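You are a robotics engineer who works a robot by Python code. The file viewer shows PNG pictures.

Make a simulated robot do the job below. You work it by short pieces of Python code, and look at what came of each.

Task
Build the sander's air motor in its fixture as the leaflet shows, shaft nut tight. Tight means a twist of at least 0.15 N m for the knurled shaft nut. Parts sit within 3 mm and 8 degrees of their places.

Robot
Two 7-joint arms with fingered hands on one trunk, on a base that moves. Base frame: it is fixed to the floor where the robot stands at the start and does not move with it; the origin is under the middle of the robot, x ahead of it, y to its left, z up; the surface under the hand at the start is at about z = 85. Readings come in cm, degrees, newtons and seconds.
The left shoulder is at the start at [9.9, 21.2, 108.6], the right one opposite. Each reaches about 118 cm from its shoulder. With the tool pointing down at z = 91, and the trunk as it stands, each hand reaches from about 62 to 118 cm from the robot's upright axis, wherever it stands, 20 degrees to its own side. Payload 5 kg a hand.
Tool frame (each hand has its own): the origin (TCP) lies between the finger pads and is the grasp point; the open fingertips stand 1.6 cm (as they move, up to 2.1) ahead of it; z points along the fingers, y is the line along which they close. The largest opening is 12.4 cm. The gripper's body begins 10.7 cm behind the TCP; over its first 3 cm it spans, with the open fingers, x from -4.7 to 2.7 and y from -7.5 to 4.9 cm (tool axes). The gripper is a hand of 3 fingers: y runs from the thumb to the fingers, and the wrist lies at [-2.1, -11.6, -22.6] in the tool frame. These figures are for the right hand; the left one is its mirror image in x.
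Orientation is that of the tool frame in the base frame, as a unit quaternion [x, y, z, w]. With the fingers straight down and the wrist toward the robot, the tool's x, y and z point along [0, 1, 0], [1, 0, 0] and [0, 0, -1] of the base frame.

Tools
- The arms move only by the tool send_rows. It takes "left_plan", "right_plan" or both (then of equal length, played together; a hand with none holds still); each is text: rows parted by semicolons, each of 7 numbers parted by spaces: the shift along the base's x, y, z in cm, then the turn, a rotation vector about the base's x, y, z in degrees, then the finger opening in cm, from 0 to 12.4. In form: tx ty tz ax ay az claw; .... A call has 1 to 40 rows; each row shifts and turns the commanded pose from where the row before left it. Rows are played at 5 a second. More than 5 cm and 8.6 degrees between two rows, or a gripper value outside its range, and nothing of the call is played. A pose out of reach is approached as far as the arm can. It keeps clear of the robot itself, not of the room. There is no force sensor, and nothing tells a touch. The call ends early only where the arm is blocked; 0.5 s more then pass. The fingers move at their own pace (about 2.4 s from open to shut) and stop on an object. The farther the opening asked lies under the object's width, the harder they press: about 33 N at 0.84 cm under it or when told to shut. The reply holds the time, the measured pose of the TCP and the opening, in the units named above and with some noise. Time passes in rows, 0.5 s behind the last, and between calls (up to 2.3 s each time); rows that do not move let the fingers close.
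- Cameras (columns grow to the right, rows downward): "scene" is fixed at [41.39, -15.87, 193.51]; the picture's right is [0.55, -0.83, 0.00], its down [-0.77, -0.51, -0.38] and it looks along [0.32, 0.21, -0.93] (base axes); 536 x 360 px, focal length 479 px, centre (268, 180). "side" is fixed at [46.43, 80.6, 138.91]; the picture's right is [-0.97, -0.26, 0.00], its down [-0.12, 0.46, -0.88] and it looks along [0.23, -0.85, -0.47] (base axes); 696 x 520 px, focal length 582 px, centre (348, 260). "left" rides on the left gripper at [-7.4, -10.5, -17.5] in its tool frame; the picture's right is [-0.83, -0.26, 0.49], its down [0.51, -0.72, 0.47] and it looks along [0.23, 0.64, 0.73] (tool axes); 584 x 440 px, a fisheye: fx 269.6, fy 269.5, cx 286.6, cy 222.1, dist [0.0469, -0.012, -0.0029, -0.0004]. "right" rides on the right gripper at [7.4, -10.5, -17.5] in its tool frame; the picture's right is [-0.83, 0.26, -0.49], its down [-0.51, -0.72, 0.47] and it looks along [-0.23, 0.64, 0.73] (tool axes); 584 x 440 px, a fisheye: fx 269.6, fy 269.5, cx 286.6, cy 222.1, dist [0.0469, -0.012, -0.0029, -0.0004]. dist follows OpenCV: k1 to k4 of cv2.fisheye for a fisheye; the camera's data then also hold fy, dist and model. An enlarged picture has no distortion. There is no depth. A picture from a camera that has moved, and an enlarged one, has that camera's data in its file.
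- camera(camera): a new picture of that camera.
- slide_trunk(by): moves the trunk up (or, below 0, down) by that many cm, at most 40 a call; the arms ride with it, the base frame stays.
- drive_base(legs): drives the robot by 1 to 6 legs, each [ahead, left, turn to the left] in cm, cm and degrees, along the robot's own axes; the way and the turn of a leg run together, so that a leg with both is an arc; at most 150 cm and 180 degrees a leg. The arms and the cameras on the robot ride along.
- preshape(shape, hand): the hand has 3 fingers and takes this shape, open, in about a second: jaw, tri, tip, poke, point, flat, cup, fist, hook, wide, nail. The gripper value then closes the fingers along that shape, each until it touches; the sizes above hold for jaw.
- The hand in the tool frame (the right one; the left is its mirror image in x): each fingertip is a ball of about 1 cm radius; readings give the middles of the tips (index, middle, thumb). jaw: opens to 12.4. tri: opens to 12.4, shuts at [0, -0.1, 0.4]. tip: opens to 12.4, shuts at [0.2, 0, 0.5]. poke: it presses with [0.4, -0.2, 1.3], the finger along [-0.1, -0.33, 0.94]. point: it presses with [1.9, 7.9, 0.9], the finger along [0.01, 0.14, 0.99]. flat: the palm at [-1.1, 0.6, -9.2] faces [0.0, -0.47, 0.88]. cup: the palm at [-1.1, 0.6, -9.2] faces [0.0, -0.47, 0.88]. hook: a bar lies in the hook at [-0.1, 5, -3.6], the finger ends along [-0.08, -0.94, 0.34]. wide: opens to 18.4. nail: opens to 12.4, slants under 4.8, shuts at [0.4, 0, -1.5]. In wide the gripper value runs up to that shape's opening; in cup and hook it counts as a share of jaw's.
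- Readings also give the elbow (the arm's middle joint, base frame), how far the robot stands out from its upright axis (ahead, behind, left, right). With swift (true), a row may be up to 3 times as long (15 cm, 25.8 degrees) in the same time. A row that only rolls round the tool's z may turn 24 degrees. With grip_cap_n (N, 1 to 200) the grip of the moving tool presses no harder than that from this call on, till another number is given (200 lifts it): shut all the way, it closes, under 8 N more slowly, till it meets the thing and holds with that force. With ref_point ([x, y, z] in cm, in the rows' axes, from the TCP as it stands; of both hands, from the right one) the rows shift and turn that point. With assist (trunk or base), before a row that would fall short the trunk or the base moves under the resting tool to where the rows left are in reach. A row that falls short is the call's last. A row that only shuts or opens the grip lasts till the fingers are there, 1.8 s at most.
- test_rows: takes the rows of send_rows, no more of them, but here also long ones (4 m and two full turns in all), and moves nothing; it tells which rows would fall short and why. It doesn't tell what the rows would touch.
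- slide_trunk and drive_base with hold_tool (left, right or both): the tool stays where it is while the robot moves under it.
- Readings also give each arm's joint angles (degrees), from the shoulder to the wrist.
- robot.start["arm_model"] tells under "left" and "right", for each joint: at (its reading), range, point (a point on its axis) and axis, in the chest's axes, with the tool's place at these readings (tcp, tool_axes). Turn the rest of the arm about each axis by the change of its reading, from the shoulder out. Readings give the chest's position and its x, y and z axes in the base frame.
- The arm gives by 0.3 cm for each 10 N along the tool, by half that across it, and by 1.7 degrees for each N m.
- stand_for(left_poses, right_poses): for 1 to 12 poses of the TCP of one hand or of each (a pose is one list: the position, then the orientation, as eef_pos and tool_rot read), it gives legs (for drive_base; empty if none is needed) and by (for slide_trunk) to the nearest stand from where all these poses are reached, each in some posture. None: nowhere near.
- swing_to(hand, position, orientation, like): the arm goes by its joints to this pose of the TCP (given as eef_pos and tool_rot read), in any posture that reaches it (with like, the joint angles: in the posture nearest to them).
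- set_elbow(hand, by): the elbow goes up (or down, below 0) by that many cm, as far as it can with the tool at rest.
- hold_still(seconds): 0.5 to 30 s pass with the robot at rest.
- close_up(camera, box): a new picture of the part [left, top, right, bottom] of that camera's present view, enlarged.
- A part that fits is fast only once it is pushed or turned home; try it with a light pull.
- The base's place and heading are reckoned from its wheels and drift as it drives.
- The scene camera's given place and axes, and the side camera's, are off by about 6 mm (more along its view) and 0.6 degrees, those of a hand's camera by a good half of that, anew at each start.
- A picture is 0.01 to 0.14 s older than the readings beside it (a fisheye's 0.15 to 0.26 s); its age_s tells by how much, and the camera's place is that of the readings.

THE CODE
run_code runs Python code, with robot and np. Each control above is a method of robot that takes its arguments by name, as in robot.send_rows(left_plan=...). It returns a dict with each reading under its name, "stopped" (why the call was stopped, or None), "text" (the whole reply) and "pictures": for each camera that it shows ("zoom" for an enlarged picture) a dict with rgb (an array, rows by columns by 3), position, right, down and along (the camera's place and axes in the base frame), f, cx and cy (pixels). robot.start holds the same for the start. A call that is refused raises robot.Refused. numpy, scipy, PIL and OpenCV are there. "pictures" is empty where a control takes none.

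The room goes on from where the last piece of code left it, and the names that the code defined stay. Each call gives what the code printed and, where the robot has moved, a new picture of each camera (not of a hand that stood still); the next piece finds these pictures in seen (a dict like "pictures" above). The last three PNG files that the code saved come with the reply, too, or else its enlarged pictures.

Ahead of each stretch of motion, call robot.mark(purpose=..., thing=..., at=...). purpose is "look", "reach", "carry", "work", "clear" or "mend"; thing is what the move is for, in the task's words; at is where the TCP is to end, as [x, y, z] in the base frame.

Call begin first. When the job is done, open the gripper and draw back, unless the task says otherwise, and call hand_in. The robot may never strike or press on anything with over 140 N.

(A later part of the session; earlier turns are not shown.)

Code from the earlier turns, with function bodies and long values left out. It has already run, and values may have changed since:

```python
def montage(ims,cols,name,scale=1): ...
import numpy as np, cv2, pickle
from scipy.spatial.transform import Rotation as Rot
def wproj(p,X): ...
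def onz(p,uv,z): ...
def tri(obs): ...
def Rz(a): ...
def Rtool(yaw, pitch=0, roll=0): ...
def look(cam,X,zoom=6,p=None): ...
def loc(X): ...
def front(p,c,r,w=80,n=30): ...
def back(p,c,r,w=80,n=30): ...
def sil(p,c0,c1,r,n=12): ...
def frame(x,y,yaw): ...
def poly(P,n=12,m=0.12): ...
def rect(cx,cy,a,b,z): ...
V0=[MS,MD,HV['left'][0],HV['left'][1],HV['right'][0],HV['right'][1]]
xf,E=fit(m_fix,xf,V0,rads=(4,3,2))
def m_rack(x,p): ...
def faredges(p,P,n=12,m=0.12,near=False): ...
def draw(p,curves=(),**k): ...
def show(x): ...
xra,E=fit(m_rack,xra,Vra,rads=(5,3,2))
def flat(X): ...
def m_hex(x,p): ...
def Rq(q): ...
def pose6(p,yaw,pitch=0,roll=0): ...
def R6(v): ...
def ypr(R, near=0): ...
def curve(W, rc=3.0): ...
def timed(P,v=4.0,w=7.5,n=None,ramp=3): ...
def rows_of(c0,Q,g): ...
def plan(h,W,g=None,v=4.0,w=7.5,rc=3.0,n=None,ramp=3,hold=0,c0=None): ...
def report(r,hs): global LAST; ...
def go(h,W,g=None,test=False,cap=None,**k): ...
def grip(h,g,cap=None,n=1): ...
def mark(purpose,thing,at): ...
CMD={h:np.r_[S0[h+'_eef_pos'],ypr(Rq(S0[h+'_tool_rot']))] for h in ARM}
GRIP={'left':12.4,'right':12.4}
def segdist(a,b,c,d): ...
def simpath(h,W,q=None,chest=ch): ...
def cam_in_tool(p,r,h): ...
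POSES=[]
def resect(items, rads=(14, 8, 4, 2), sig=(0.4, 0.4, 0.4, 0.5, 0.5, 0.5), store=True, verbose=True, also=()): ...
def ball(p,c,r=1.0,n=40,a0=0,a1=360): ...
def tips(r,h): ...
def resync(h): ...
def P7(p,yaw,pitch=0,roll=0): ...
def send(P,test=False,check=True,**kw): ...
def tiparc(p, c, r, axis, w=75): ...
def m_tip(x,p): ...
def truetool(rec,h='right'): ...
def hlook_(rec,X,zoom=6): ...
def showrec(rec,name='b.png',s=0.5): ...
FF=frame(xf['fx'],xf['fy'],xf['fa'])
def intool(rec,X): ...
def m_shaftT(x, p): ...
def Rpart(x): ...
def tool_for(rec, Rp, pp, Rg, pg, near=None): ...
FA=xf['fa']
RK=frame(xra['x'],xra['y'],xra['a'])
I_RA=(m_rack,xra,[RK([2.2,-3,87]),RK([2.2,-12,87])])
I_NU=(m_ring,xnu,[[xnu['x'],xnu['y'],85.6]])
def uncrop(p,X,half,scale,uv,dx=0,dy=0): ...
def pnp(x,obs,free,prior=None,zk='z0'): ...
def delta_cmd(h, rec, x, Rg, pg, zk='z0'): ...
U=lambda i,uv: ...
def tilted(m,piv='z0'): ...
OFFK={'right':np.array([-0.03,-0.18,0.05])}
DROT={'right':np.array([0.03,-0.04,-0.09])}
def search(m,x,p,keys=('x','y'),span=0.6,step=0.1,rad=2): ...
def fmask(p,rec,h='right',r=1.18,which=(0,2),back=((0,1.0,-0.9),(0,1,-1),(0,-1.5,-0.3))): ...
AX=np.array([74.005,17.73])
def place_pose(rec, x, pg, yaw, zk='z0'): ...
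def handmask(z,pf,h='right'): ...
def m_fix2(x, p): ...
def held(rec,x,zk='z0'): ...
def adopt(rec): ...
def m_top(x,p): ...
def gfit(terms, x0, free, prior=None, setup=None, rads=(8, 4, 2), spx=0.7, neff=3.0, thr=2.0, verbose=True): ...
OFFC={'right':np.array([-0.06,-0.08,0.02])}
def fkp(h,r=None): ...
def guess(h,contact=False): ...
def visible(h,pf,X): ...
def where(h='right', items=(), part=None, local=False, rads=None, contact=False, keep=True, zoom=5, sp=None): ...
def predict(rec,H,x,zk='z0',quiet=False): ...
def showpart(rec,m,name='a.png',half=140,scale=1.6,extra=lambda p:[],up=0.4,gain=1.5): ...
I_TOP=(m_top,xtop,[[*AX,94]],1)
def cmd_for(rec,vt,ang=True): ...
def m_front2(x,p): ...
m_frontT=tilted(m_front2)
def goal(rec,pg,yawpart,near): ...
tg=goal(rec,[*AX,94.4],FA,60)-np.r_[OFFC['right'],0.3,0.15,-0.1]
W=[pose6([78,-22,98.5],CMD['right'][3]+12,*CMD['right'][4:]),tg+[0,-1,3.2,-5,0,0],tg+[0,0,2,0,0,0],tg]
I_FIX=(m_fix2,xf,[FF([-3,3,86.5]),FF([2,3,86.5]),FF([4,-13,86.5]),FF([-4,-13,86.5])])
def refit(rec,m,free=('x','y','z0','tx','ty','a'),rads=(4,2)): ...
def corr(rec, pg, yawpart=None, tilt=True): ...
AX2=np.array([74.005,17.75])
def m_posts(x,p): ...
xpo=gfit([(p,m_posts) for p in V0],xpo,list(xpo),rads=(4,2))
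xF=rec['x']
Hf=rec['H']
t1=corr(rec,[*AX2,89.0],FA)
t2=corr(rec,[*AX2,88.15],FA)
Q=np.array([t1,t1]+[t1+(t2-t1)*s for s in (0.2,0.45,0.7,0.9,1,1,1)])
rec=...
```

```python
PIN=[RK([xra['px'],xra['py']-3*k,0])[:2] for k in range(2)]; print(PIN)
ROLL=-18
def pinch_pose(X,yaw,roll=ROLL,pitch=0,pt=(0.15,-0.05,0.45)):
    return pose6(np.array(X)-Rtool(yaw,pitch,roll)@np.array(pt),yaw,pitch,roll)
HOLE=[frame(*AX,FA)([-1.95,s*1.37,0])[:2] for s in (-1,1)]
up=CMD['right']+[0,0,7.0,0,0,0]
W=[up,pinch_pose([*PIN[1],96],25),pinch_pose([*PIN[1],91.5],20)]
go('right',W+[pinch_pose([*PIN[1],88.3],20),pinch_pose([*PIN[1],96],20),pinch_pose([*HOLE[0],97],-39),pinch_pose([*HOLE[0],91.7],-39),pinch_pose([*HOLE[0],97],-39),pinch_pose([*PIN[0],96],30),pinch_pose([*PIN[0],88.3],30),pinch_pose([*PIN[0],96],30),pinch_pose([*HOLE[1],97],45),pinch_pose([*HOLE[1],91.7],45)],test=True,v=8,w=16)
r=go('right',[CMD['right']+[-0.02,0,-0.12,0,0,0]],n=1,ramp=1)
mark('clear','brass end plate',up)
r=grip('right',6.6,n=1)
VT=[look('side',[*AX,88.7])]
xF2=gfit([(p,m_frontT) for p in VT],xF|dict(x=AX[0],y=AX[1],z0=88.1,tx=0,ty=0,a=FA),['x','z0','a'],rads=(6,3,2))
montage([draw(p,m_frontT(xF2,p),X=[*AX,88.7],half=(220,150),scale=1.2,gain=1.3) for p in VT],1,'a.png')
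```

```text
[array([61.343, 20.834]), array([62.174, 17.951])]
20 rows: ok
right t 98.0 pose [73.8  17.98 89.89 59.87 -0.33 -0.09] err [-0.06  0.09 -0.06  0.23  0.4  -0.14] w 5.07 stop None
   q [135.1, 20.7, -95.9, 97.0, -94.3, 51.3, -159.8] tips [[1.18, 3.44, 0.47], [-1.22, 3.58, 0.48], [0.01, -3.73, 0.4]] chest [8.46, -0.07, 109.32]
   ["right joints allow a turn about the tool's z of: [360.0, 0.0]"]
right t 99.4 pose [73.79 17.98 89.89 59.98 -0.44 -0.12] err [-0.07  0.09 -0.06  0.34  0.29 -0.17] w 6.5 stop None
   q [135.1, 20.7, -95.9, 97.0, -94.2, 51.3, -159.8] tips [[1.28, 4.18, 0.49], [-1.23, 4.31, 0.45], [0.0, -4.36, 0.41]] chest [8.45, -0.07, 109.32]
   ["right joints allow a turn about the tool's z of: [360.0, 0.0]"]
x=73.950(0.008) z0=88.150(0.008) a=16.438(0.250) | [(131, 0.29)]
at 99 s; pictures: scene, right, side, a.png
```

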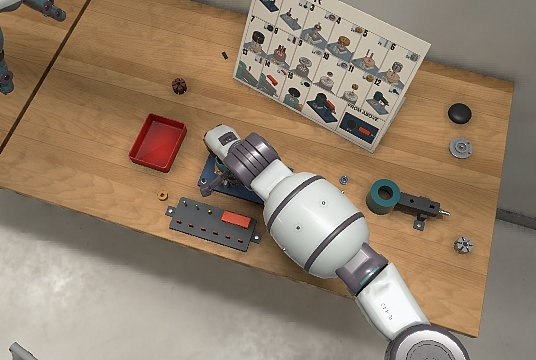

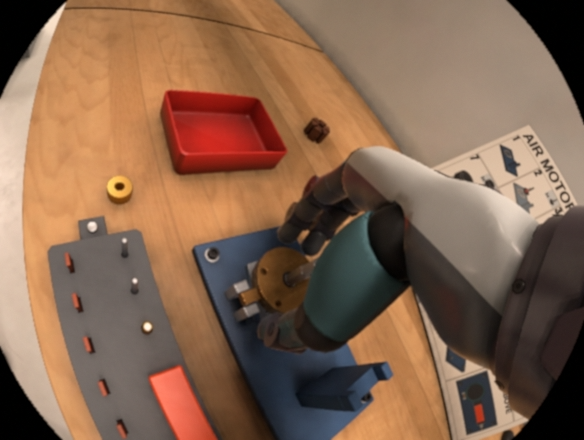

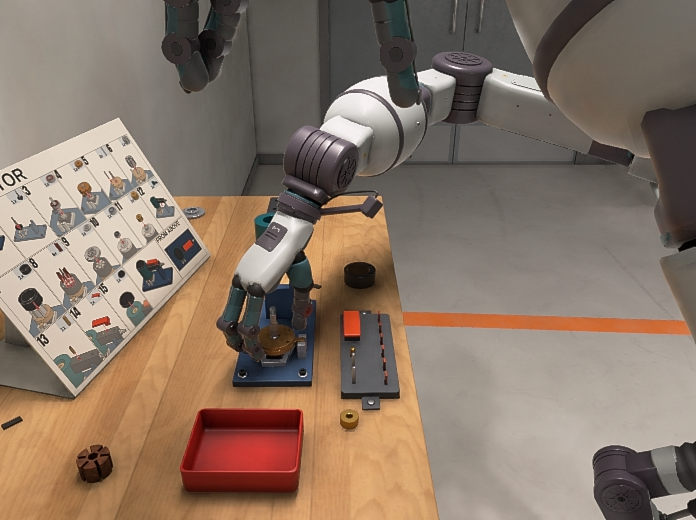

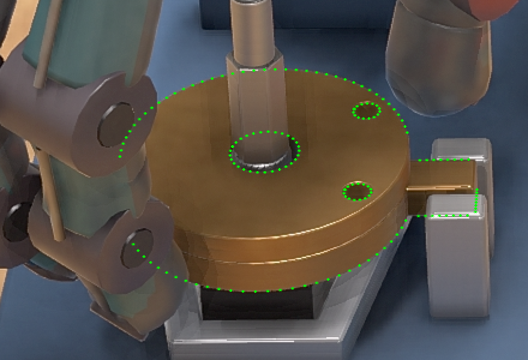

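```python
mark('reach','dowel pin',[*PIN[1],88.8])
W[-1]=pinch_pose([*PIN[1],92.0],20)
r=go('right',W,rc=[2,3])
r=robot.preshape(shape='tip',hand='right'); report(r,['right']); GRIP['right']=12.4
MASKF=(0,2)
def m_vanes(x,p):
    F=frame(x['x'],x['y'],x['a']); out=[]
    for k in VANES: out+=poly(F(rect(0,-3*k,x['vt'],x['vw'],x['zt'])),4,0.2)
    return out+faredges(p,F(rect(x['lx'],x['ly'],x['la'],x['lb'],x['zl'])),14)
VANES=list(range(6))
OFFC['right']=np.array([-0.02,-0.1,-0.05])
xFs=xF2|dict(x=73.96,y=17.73)
I_RA=(m_rack,xra,[RK([4.4,-1.5,87]),RK([0,-2,87]),RK([2.2,-12,87])])
rec=where('right',[I_FIX,I_RA,I_NU]); showrec(rec)
```

```text
right t 102.0 pose [ 62.29  18.02  92.37  20.25   0.25 -18.06] err [ 0.07  0.06 -0.1   0.25  0.25 -0.06] w 6.51 stop None
   q [149.0, 7.3, -102.1, 113.4, -111.9, 85.8, -97.6] tips [[1.28, 4.18, 0.49], [-1.23, 4.31, 0.45], [0.0, -4.36, 0.41]] chest [8.45, -0.09, 109.32]
   ["right joints allow a turn about the tool's z of: [290.0, -60.0]"]
right t 102.9 pose [ 62.28  18.06  92.39  20.25   0.25 -18.06] err [ 0.06  0.1  -0.08  0.25  0.25 -0.06] w 11.82 stop None
   q [149.0, 7.3, -102.1, 113.4, -111.8, 85.8, -97.7] tips [[-0.03, 6.99, 0.29], [-1.25, -0.36, -5.37], [0.0, -7.19, 0.16]] chest [8.45, -0.07, 109.32]
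dx=0.052(0.004) dy=0.062(0.004) dz=0.036(0.007) rx=-0.176(0.027) ry=0.077(0.026) rz=-0.057(0.017) | [(57, 0.31), (57, 0.29), (83, 0.25), (68, 0.28), (38, 0.2), (77, 0.71)]
true [ 62.273  17.939  92.459  20.195   0.187 -18.003] true-cmd [ 0.051 -0.026 -0.015  0.195  0.187 -0.003] true-FK [-0.081 -0.079  0.204]
at 103 s; pictures: scene, right, side, b.png
```

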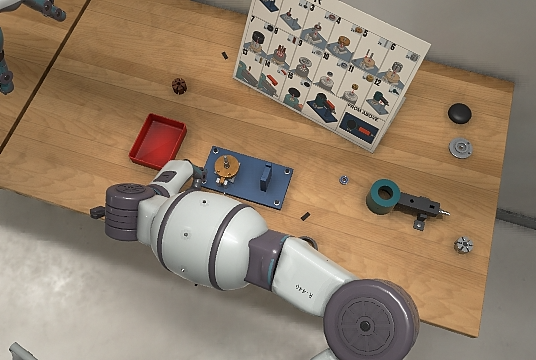

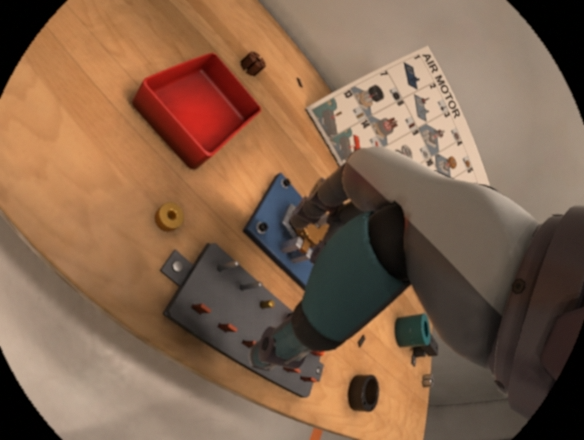

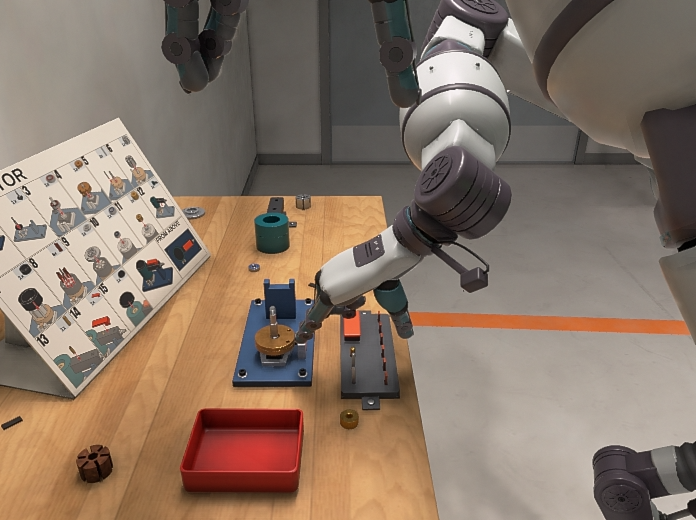

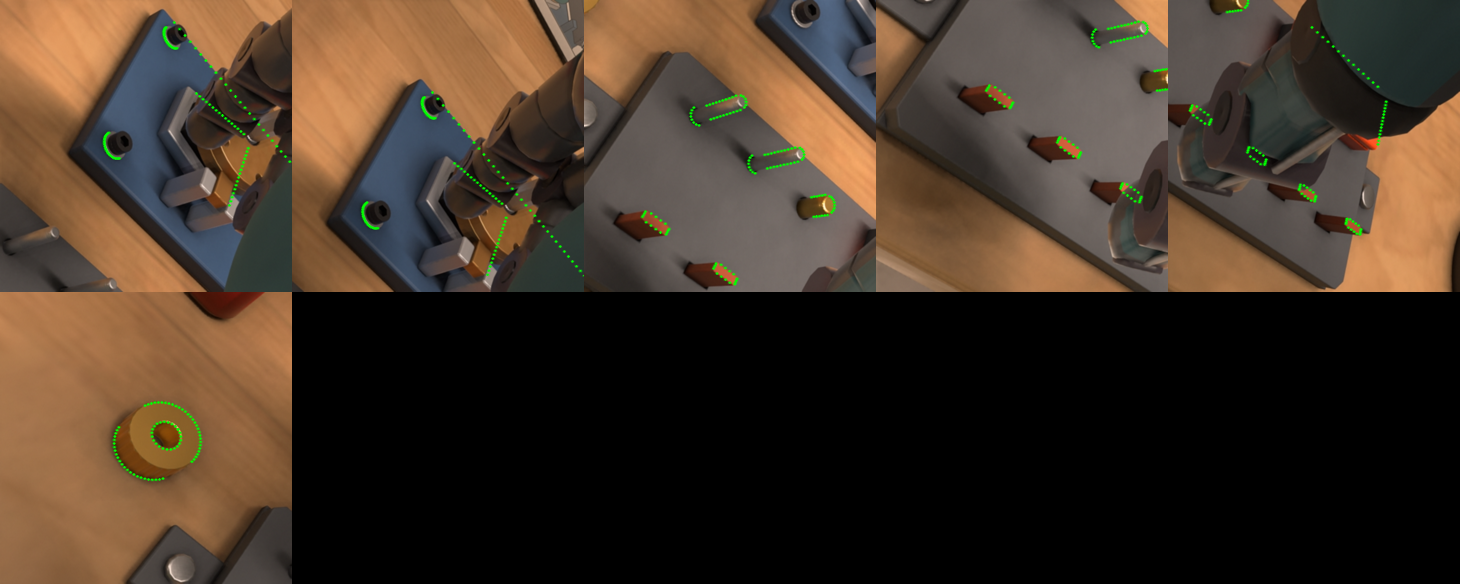

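```python
VT=[look('side',[*AX,89]),look('scene',[*AX,89])]
xFs=gfit([(p,m_frontT) for p in VT],xFs,['x','y','z0','a','tx','ty','h','hr','ha','hh'],rads=(4,2))
def holepos(x,z=None):
    R=Rpart(x); o=np.array([x['x'],x['y'],x['z0']]); a=np.radians(x['ha'])
    return [o+R@[-x['hr']*np.cos(a),s*x['hr']*np.sin(a),x['h'] if z is None else z] for s in(-1,1)]
HO=holepos(xFs); print(HO)
tg=cmd_for(rec,pinch_pose([*PIN[1],88.15],20))
zs=[4,3.6,3.2,2.8,2.5,2.2,1.9,1.6,1.3,0.9,0.5,0.2,0.05,0,0,0]; zs=np.array(zs)*(CMD['right'][2]-tg[2])/4.2
Q=np.array([tg+[0,0,z,0,0,0] for z in zs])
r=send({'right':(Q,np.full(len(Q),1.5))})
rec=where('right',[I_FIX,I_RA,I_NU],local=True,sp=0.08)
print('pin in tool',intool(rec,[*PIN[1],88.15]))
c=np.r_[PIN[1],87.8]; V2=[look('side',c),hlook_(rec,c,6)]
tp=np.array(LAST['right_fingertips'])@rec['RT'].T+rec['p']
montage([draw(p,[ball(p,tp[0]),ball(p,tp[2])]+m_rack(xra,p),X=c,half=(200,200),scale=1.2,gain=1.5) for p in V2]+[draw(p,m_frontT(xFs,p),X=[*AX,89],half=(160,160),scale=1.5) for p in VT[1:]],3,'a.png')
```

```text
x=73.943(0.007) y=17.750(0.009) z0=88.174(0.012) a=16.459(0.206) tx=-0.124(0.238) ty=0.052(0.215) h=1.251(0.013) hr=2.385(0.012) ha=35.026(0.295) hh=0.286(0.008) | [(134, 0.28), (151, 0.29)]
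[array([72.458, 15.887, 89.43 ]), array([71.683, 18.512, 89.425])]
right t 106.6 pose [ 62.15  18.06  88.42  20.26  -0.27 -18.15] err [-0.02  0.07 -0.22  0.45 -0.08 -0.15] w 1.59 stop None
   q [146.4, 6.4, -104.5, 113.6, -114.7, 85.0, -95.7] tips [[0.2, 1.7, 0.54], [-1.27, -0.39, -5.73], [-0.07, -1.81, 0.34]] chest [8.45, -0.07, 109.32]
   ["right joints allow a turn about the tool's z of: [290.0, -60.0]"]
dx=-0.025(0.009) dy=0.017(0.005) dz=-0.083(0.011) rx=0.016(0.035) ry=-0.031(0.025) rz=-0.038(0.024) | [(52, 0.3), (51, 0.29), (53, 0.59), (22, 0.8), (69, 0.66)]
true [ 62.184  17.999  88.508  20.2    -0.334 -18.105] true-cmd [ 0.013  0.009 -0.132  0.395 -0.147 -0.108] true-FK [-0.087 -0.087  0.171]
pin in tool [ 0.072 -0.024  0.353]
at 107 s; pictures: scene, right, side, a.png
```

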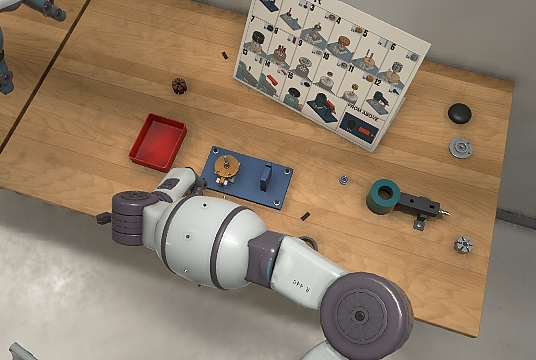

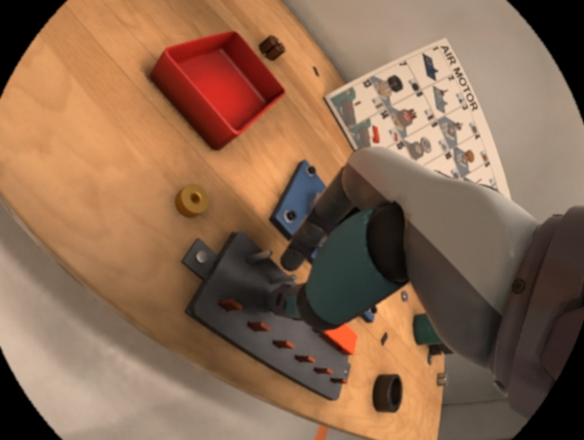

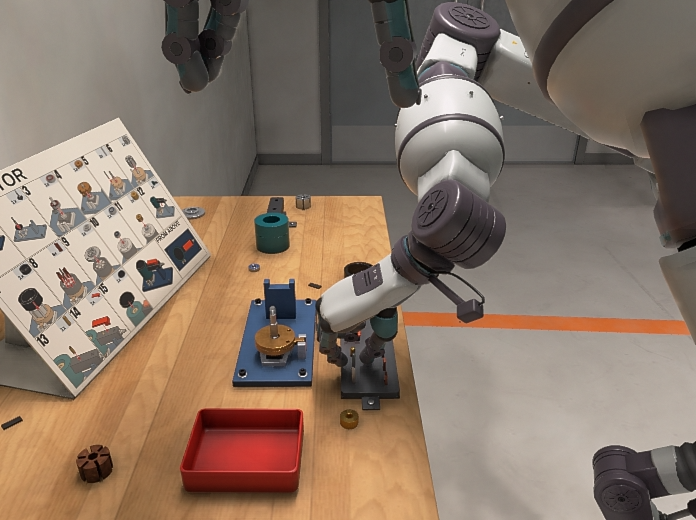

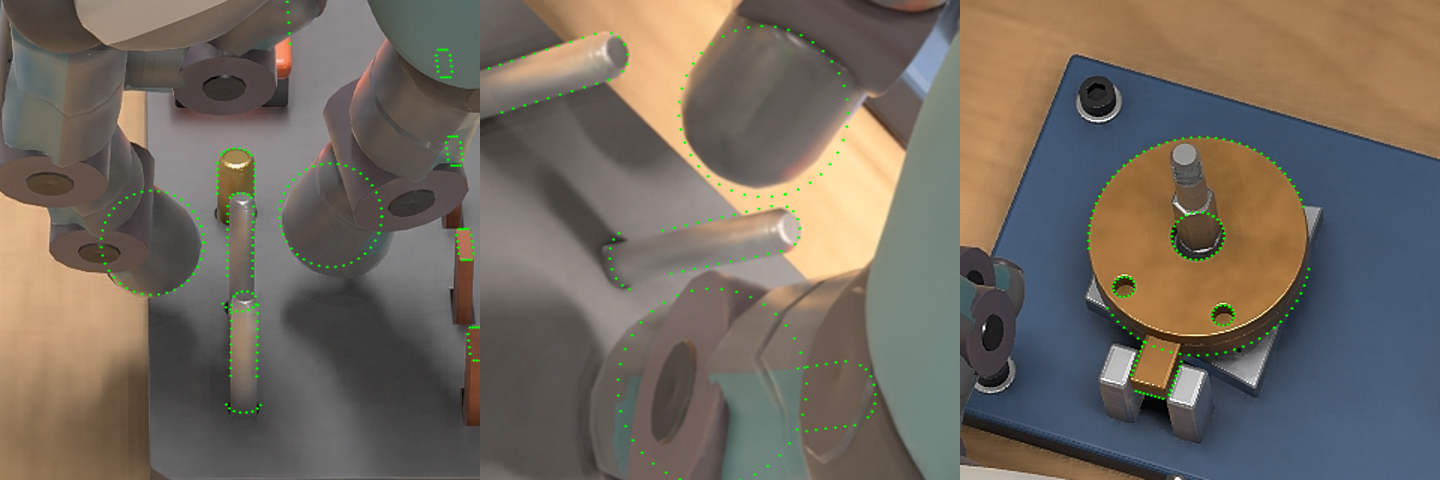

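```python
r=grip('right',0,cap=4,n=3)
V2=[look('side',c),hlook_(rec,c,6)]
tp=np.array(LAST['right_fingertips'])@rec['RT'].T+rec['p']
montage([draw(p,[ball(p,tp[0]),ball(p,tp[2])]+m_rack(xra,p)[:8],X=c,half=(170,170),scale=1.3,gain=1.5) for p in V2],2,'a.png')
```

```text
right t 108.3 pose [ 62.16  18.07  88.47  20.27  -0.17 -18.08] err [-0.01  0.08 -0.17  0.47  0.01 -0.08] w 0.0 stop None
   q [146.4, 6.4, -104.5, 113.6, -114.7, 85.1, -95.7] tips [[0.36, 0.91, 0.52], [-1.28, -0.37, -6.47], [-0.02, -1.21, 0.38]] chest [8.44, -0.07, 109.32]
   ["right joints allow a turn about the tool's z of: [290.0, -60.0]"]
at 108 s; pictures: scene, right, side, a.png
```

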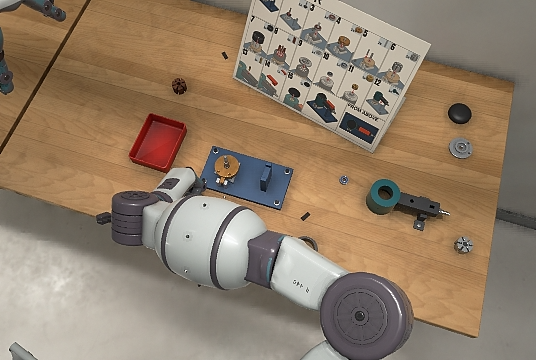

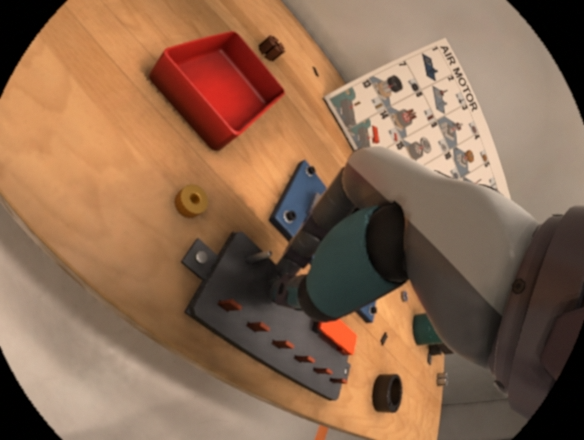

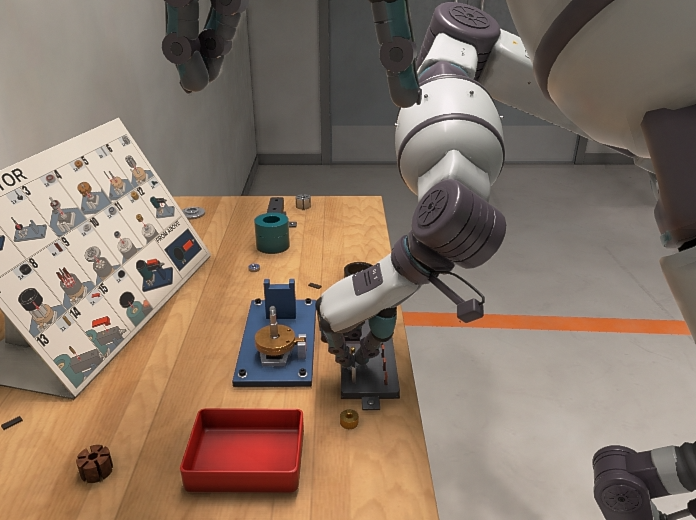

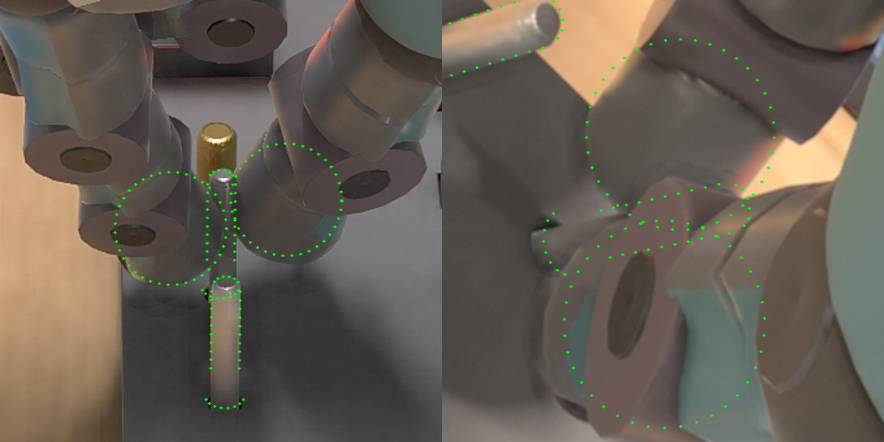

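```python
mark('carry','dowel pin',HO[0]+[0,0,2.7])
r=go('right',[CMD['right']+[0,0,3.0,0,0,0]],v=0.7,ramp=2,hold=2)
rec=where('right',[I_FIX,(m_vanes,xra,[RK([0,-2,87]),RK([2.2,-12,87])]),I_NU],local=True,sp=0.08)
c=np.r_[PIN[1],90.0]; V2=[look('side',c),hlook_(rec,c,6)]
def m_pin(x,p):
    R=Rpart(x); o=np.array([x['x'],x['y'],x['z0']]); q=dict(p); q['t']=(p['t']-o)@R+o
    c=lambda z:o+[0,0,z]
    out=sil(q,c(0.15),c(x['vis']),x['r'],14)+[front(q,c(x['ch']),x['r'],60,8),back(q,c(x['L']),x['r']-x['ch'],60,6)]
    return [(np.asarray(k)-o)@R.T+o for k in out]
xp=dict(x=PIN[1][0],y=PIN[1][1],z0=88.85+3-3.5,tx=0,ty=0,a=0,r=0.25,ch=0.06,L=3.5,vis=2.0)
montage([draw(p,m_pin(xp,p),X=c,half=(170,200),scale=1.4,gain=1.5) for p in V2],2,'a.png')
```

```text
right t 110.2 pose [ 62.15  18.19  91.34  20.26  -0.27 -18.15] err [-0.02  0.2  -0.3   0.45 -0.08 -0.15] w 0.0 stop None
   q [148.2, 7.1, -102.4, 113.3, -112.3, 85.8, -97.5] tips [[0.36, 0.91, 0.52], [-1.29, -0.46, -6.73], [-0.02, -1.21, 0.38]] chest [8.45, -0.07, 109.32]
   ["right joints allow a turn about the tool's z of: [290.0, -60.0]"]
dx=-0.014(0.007) dy=-0.022(0.006) dz=-0.078(0.011) rx=0.002(0.035) ry=0.026(0.027) rz=0.007(0.022) | [(55, 0.22), (55, 0.18), (32, 0.13), (74, 0.76)]
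true [ 62.192  17.973  91.447  20.21   -0.279 -18.088] true-cmd [ 0.021 -0.018 -0.193  0.404 -0.092 -0.091] true-FK [-0.136 -0.103  0.067]
at 110 s; pictures: scene, right, side, a.png
```

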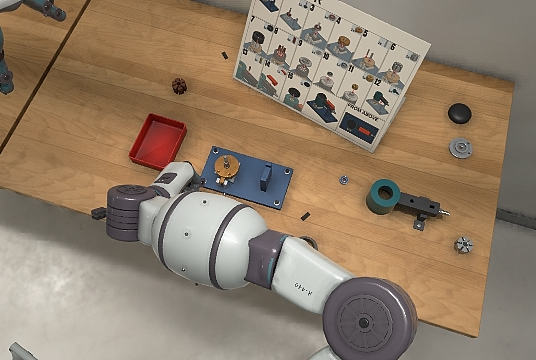

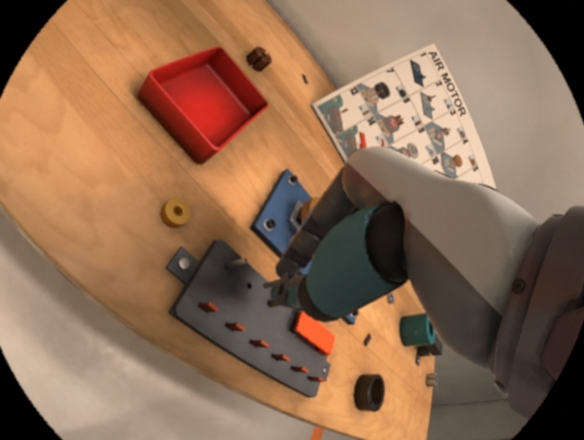

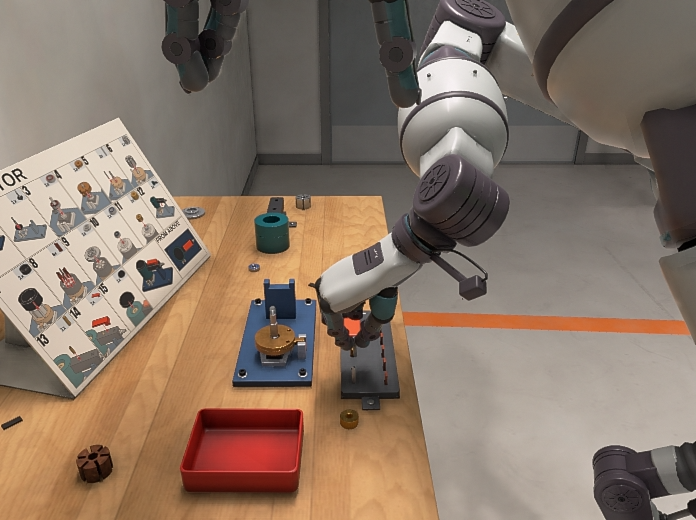

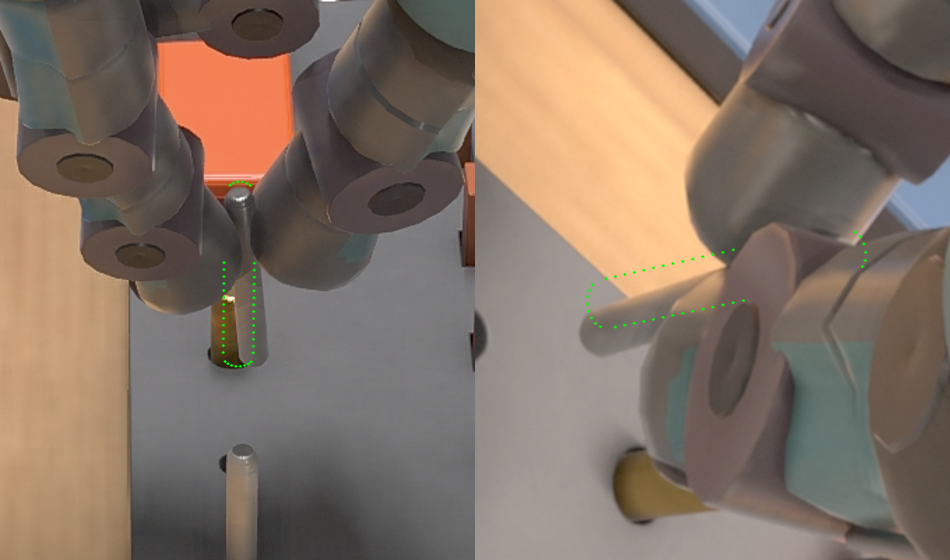

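```python
U=lambda i,uv:uncrop(V2[i],c,(170,200),1.4,uv,476*i)
B,e=tri([(V2[0],U(0,(253,358))),(V2[1],U(1,(599,332)))]); print(B,e)
T=onz(V2[0],U(0,(238,195)),88.85+2.94); print(T,np.linalg.norm(T-B))
ax=(T-B)/np.linalg.norm(T-B)
xp.update(x=B[0],y=B[1],z0=B[2],tx=-np.degrees(ax[1]),ty=np.degrees(ax[0]),L=float(np.linalg.norm(T-B)))
for p in V2: fmask(p,rec,r=1.12)
xp=gfit([(p,m_pin) for p in V2],xp,['x','y','z0','tx','ty','L'],rads=(4,2),thr=1.0)
rec['x']=xp; Hp=held(rec,xp); print(Hp[0],Hp[1][:,2])
montage([draw(p,m_pin(xp,p),X=c-[0,0,0.3],half=(110,130),scale=2.2,gain=1.5) for p in V2],2,'a.png')
```

```text
[61.967 17.76  88.297] [0.017328898024474716, 0.017328898024474515]
[62.172 18.061 91.79 ] 3.512355087554214
x=61.933(0.013) y=17.775(0.013) z0=88.283(0.015) tx=-0.611(0.934) ty=4.941(0.777) L=3.364(0.046) | [(34, 0.14), (20, 0.42)]
[ 0.892 -0.296  3.039] [-0.328  0.08  -0.941]
at 110 s; pictures: a.png
```

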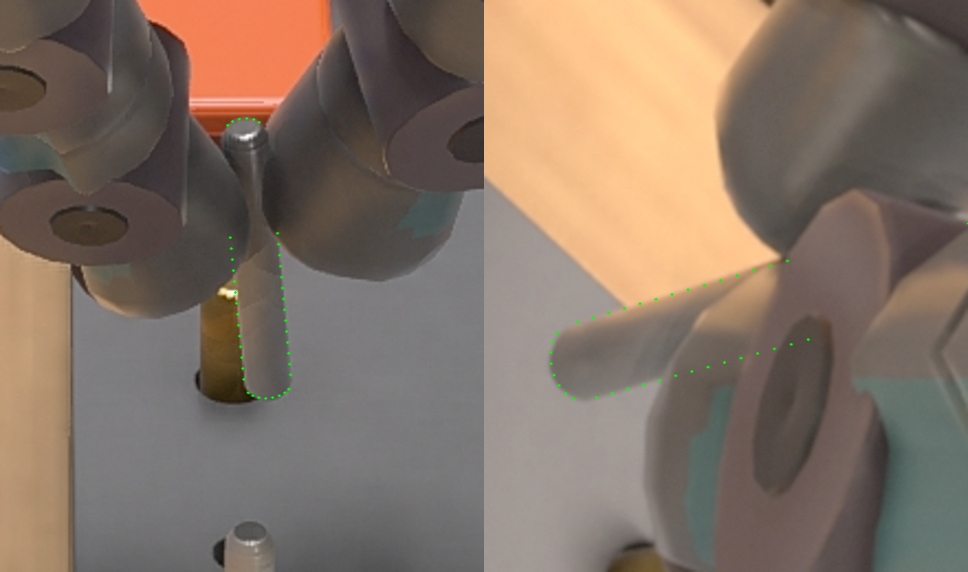

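```python
xp2=gfit([(p,m_pin) for p in V2],dict(xp,L=3.46,tx=-3),['x','y','z0','tx','ty'],rads=(3,2),thr=1.0)
xp=dict(xp2,tx=(xp2['tx']+xp['tx'])/2,ty=(xp2['ty']+xp['ty'])/2); rec['x']=xp; Hp=held(rec,xp)
tg=place_pose(rec,xp,HO[0]+[0,0,0.45],-39); print(tg)
OFFC['right']=np.array([-0.02,-0.12,-0.05]); OFFK['right']=np.array([0.0,-0.25,0.05]); DROT['right']=np.array([-0.1,-0.02,-0.12])
tg=tg-np.r_[OFFC['right'],0.4,0.05,-0.08]
W=[CMD['right']+[0,0,3,0,0,0],tg+[-1,-0.3,2.5,3,0,0],tg]
r=go('right',W,rc=[2,2],v=3,hold=2)
I_PL=(m_frontT,xFs,[[*AX-[0.8,0.3],89]],1)
rec=where('right',[I_FIX,(m_vanes,xra,[RK([0,-2,87]),RK([2.2,-12,87])]),I_TOP,I_PL],part=dict(m=m_pin,x=xp,H=Hp,free=['x','y','z0','tx','ty'],sig=(0.04,1.5),up=np.array([0,0,0.3]),rads=(5,3,2)))
showpart(rec,m_pin,half=160,scale=1.5,extra=lambda p:m_frontT(xFs,p))
```

```text
x=61.948(0.010) y=17.757(0.009) z0=88.266(0.013) tx=-2.145(0.336) ty=3.539(0.436) | [(33, 0.33), (19, 0.49)]
[ 72.582  15.951  93.075 -38.994   4.176 -18.26 ]
right t 113.1 pose [ 72.63  16.29  92.98 -39.31   4.23 -18.05] err [ 0.03  0.22 -0.14  0.08  0.11  0.13] w 0.0 stop None
   q [143.4, -4.4, -103.6, 80.6, -99.0, 113.4, -68.4] tips [[0.36, 0.91, 0.52], [-1.29, -0.46, -6.73], [-0.02, -1.21, 0.38]] chest [8.3, -0.03, 109.46]
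   ["right joints allow a turn about the tool's z of: [50.0, -100.0]"]
dx=-0.028(0.004) dy=0.066(0.007) dz=-0.050(0.009) rx=-0.120(0.039) ry=-0.042(0.025) rz=0.422(0.032) p_x=72.450(0.008) p_y=15.955(0.025) p_z0=89.710(0.024) p_tx=1.030(0.560) p_ty=-0.385(0.730) | [(30, 1.57), (44, 1.22), (52, 0.32), (14, 0.22), (6, 0.09), (122, 0.5), (9, 1.01), (20, 0.51)]
in hand [ 0.879 -0.31   3.084] was [ 0.876 -0.288  3.062]
true [ 72.582  16.012  92.929 -38.965   4.346 -18.194] true-cmd [-0.02  -0.059 -0.196  0.429  0.22  -0.014] true-FK [-0.072 -0.177  0.144]
at 113 s; pictures: scene, right, side, a.png
```

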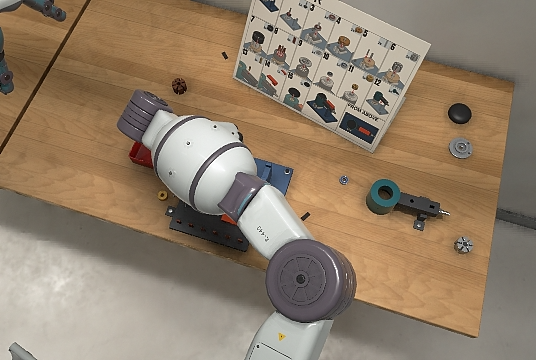

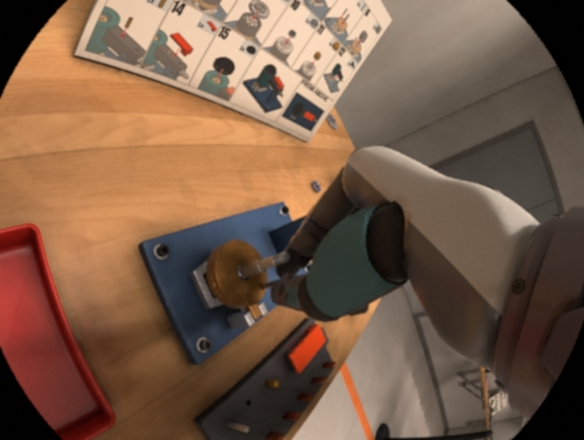

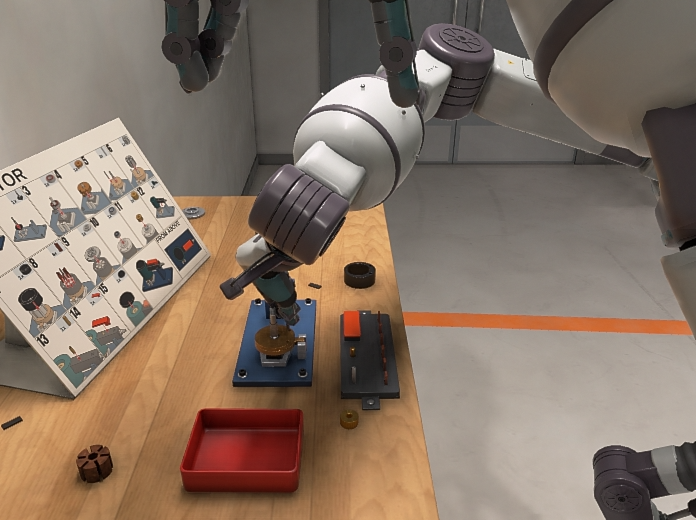

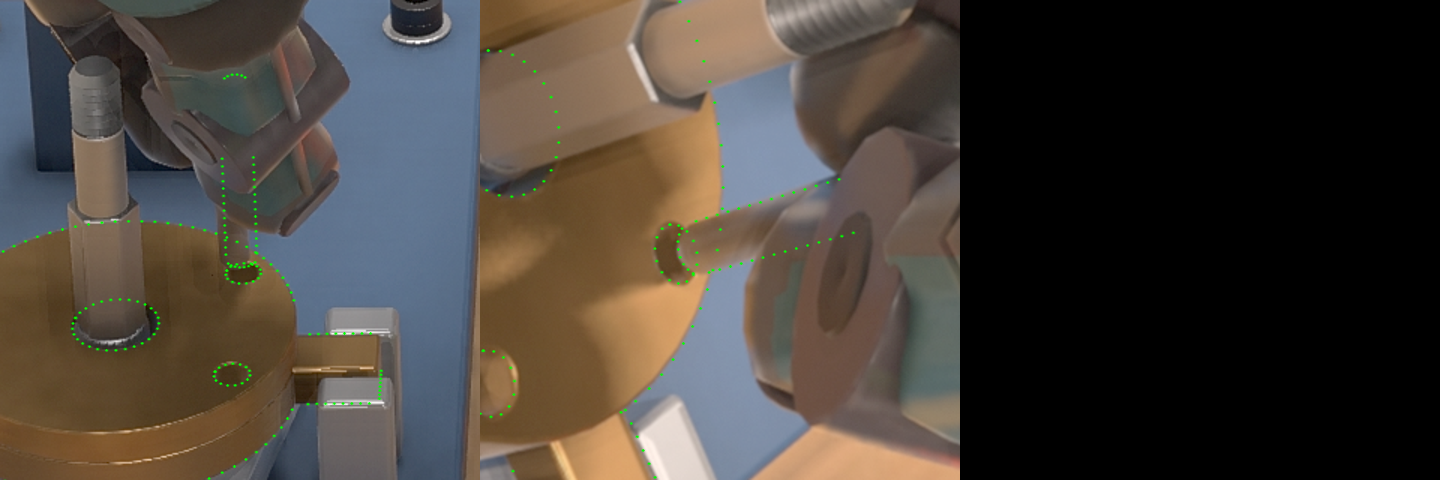

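```python
def stretch(a):
    a=a.astype(float); lo,hi=np.percentile(a,1),np.percentile(a,99); return np.clip((a-lo)/(hi-lo)*255,0,255).astype(np.uint8)
c=HO[0]+[0,0,0.4]; x=rec['x']
ims=[stretch(draw(rec['pv'][0],[],X=c,half=50,scale=5)),draw(rec['pv'][0],m_pin(x,rec['pv'][0])+m_frontT(xFs,rec['pv'][0]),X=c,half=50,scale=5,gain=1.5),stretch(draw(rec['pv'][1],[],X=c,half=62,scale=4))]
montage(ims,3,'a.png'); showrec(rec)
```

```text
at 113 s; pictures: a.png, b.png
```

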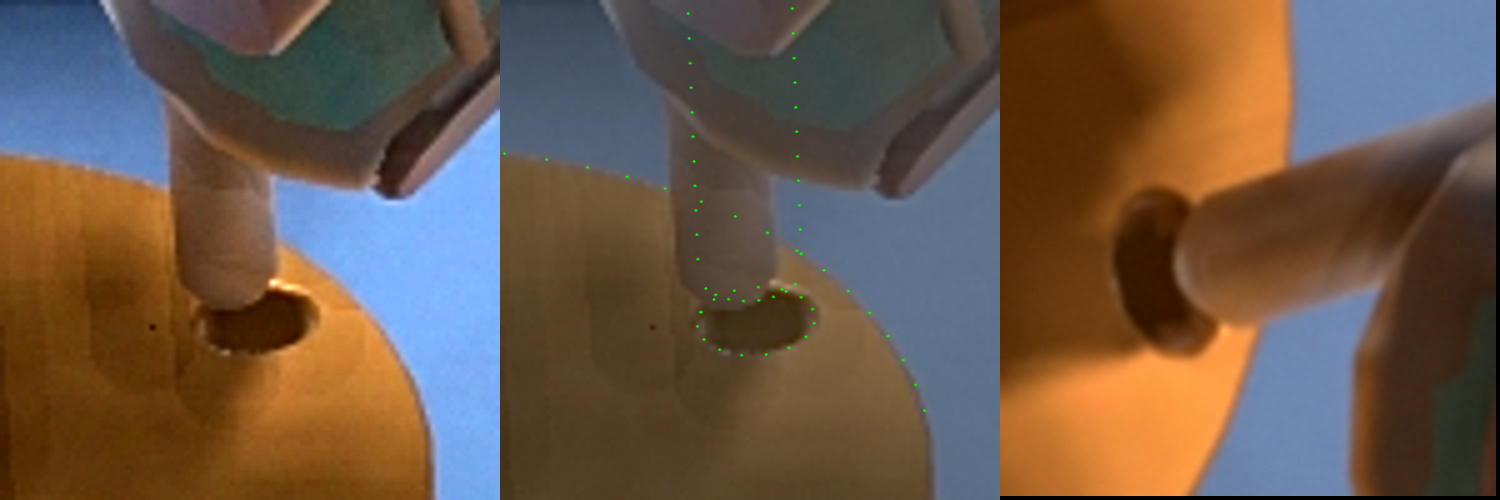

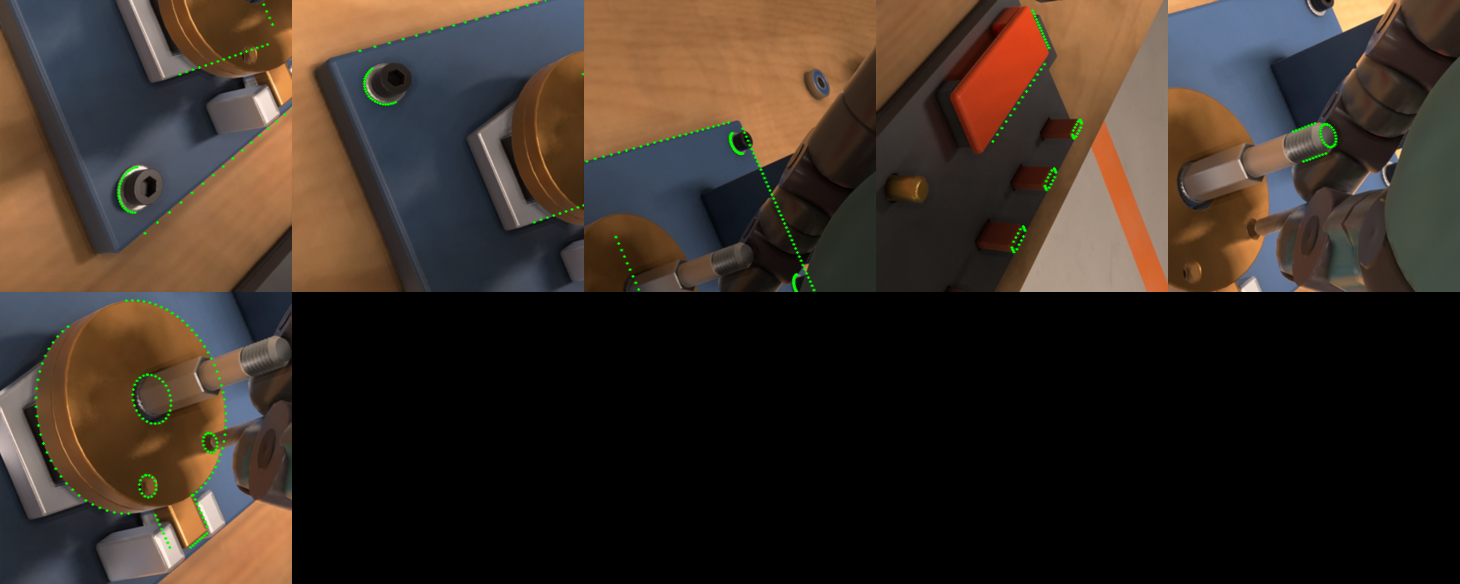

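```python
ps,ph=rec['pv']
a=uncrop(ps,c,50,5,(227,288)); b=uncrop(ph,c,62,4,(207,250))
B,e=tri([(ps,a),(ph,b)]); print(B,e,'hole',HO[0],'in hand',intool(rec,B),'was',Hp[0])
hs=uncrop(ps,c,50,5,(255,321)); hh_=uncrop(ph,c,62,4,(168,272))
print('hole seen',onz(ps,hs,89.43),onz(ph,hh_,89.43))
for z in (89.6,89.7,89.8,89.9): print(z,onz(ps,a,z),onz(ph,b,z))
for p in rec['pv']: p['mask']=None
fmask(ph,rec,r=1.12)
xq=gfit([(p,m_pin) for p in rec['pv']],dict(rec['x'],x=B[0],y=B[1],z0=B[2],vis=0.9),['x','y','z0','tx','ty'],rads=(3,2),thr=1.0,prior=lambda y:np.array([y['tx']/2,y['ty']/2]))
montage([draw(p,m_pin(xq,p),X=c,half=60,scale=4,gain=1.5) for p in rec['pv']],2,'a.png')
```

```text
[72.499 16.083 89.781] [0.030524834354986166, 0.030524834354977298] hole [72.458 15.887 89.43 ] in hand [ 0.98  -0.347  2.973] was [ 0.876 -0.288  3.062]
hole seen [72.46 15.89 89.43] [72.462 15.902 89.43 ]
89.6 [72.597 15.89  89.6  ] [72.5   15.854 89.6  ]
89.7 [72.544 16.022 89.7  ] [72.494 15.958 89.7  ]
89.8 [72.491 16.154 89.8  ] [72.488 16.062 89.8  ]
89.9 [72.437 16.286 89.9  ] [72.481 16.166 89.9  ]
x=72.516(0.012) y=16.090(0.030) z0=89.772(0.032) tx=0.862(1.171) ty=-0.297(1.157) | [(35, 0.46), (13, 0.6)]
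at 113 s; pictures: a.png
```

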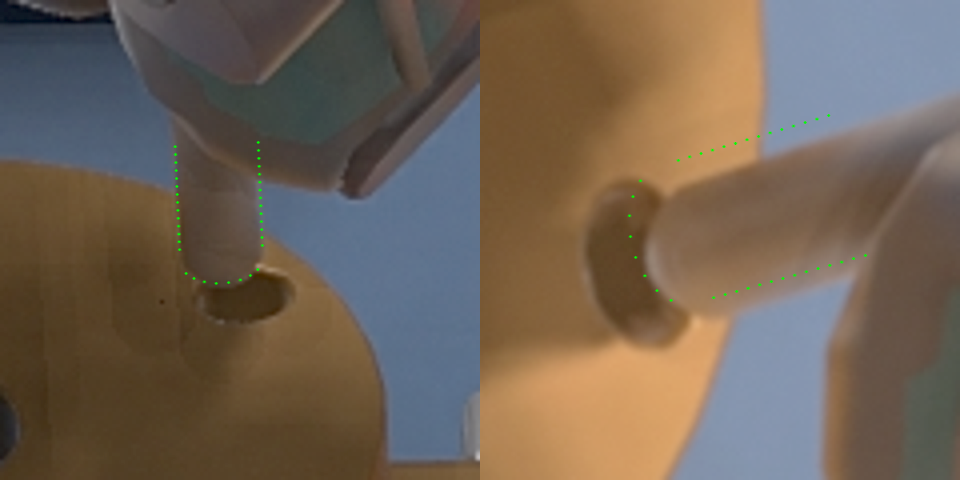

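```python
for X in (B,[xq['x'],xq['y'],xq['z0']],[x['x'],x['y'],x['z0']],HO[0]): print(np.round(X,3),wproj(ps,X)[0]-a,wproj(ph,X)[0]-b)
print(ph['f'],ph['t'],ps['t'])
# both poses, one in-hand pose
recA=POSES[-2]; VA=V2
def both(y):
    Rt_=Rot.from_rotvec(np.radians([y['hx'],y['hy'],0])).as_matrix()@Hp[1]
    return (np.array([y['px'],y['py'],y['pz']]),Rt_)
def term(p,rc,vis): return (p,lambda y,q:m_pin(dict(predict(rc,both(y),xp,quiet=True),vis=vis,L=3.5),q))
y=dict(px=Hp[0][0],py=Hp[0][1],pz=Hp[0][2],hx=0,hy=0)
y=gfit([term(VA[0],recA,2),term(VA[1],recA,2),term(ps,rec,0.9),term(ph,rec,2)],y,list(y),rads=(7,4,2),thr=1.0)
xq=predict(rec,both(y),xp); xa=predict(recA,both(y),xp)
montage([draw(p,m_pin(xx,p),X=[xx['x'],xx['y'],xx['z0']+0.3],half=60,scale=3,gain=1.5) for p,xx in zip(VA+rec['pv'],[xa,xa,xq,xq])],4,'a.png')
```

```text
[72.499 16.083 89.781] [ 0.708 -1.056] [-2.087 -0.345]
[72.516 16.09  89.772] [-0.04  -0.704] [-3.109 -1.33 ]
[72.45  15.955 89.71 ] [ 4.595 -1.299] [1.33  2.868]
[72.458 15.887 89.43 ] [5.726 6.53 ] [-8.983  5.561]
1587.7 [ 71.435  33.104 106.207] [ 46.143  81.267 139.169]
px=0.890(0.007) py=-0.321(0.008) pz=3.041(0.012) hx=2.430(0.433) hy=1.435(0.239) | [(36, 0.51), (21, 0.92), (24, 1.36), (22, 1.22)]
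held part at [72.454 15.982 89.747] tilt 2.56 0.67 yaw -59.83
held part at [61.91  17.764 88.282] tilt -0.76 6.92 yaw -0.71
at 113 s; pictures: a.png
```

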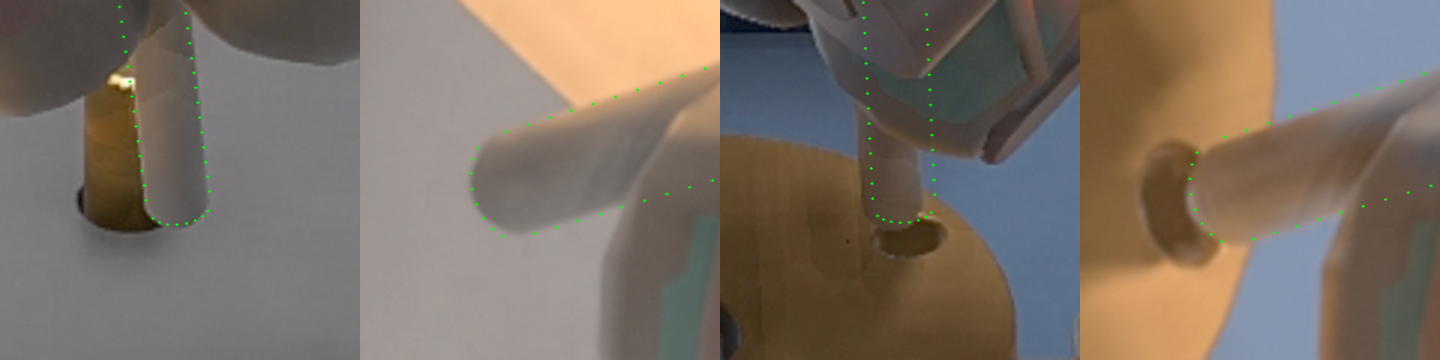

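```python
r=robot.hold_still(seconds=0.5); report(r,['right'])
POSES.pop(); DROT['right']=np.array([-0.1,-0.02,-0.12])
Hp=both(y); xp=dict(xp,L=3.5,vis=1.2)
IT=[I_FIX,(m_vanes,xra,[RK([2.2,-12,87])]),I_TOP,I_PL]
rec=where('right',IT,part=dict(m=m_pin,x=xp,H=Hp,free=['x','y','z0','tx','ty'],sig=(0.04,1.5),up=np.array([0,0,0.3]),rads=(6,3,2),mask=()))
showpart(rec,m_pin,half=70,scale=3,extra=lambda p:m_frontT(xFs,p))
```

```text
right t 113.6 pose [ 72.61  16.29  93.01 -39.21   4.21 -18.05] err [ 0.01  0.22 -0.11  0.18  0.09  0.13] w 0.0 stop None
   q [143.5, -4.4, -103.5, 80.7, -99.0, 113.4, -68.3] tips [[0.36, 0.91, 0.52], [-1.29, -0.46, -6.73], [-0.02, -1.21, 0.38]] chest [8.29, -0.02, 109.46]
dx=0.053(0.004) dy=0.027(0.006) dz=-0.024(0.007) rx=-0.022(0.032) ry=0.054(0.024) rz=0.057(0.022) p_x=72.480(0.007) p_y=16.090(0.020) p_z0=89.781(0.020) p_tx=4.528(0.427) p_ty=1.070(0.377) | [(43, 0.35), (43, 0.2), (51, 0.08), (37, 0.56), (5, 1.31), (129, 0.59), (36, 0.49), (34, 1.08)]
in hand [ 0.918 -0.347  3.03 ] was [ 0.89  -0.321  3.041]
true [ 72.612  16.074  92.963 -39.282   4.236 -18.147] true-cmd [ 0.01   0.003 -0.162  0.113  0.11   0.033] true-FK [ 0.015 -0.201  0.034]
at 114 s; pictures: scene, side, a.png
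```

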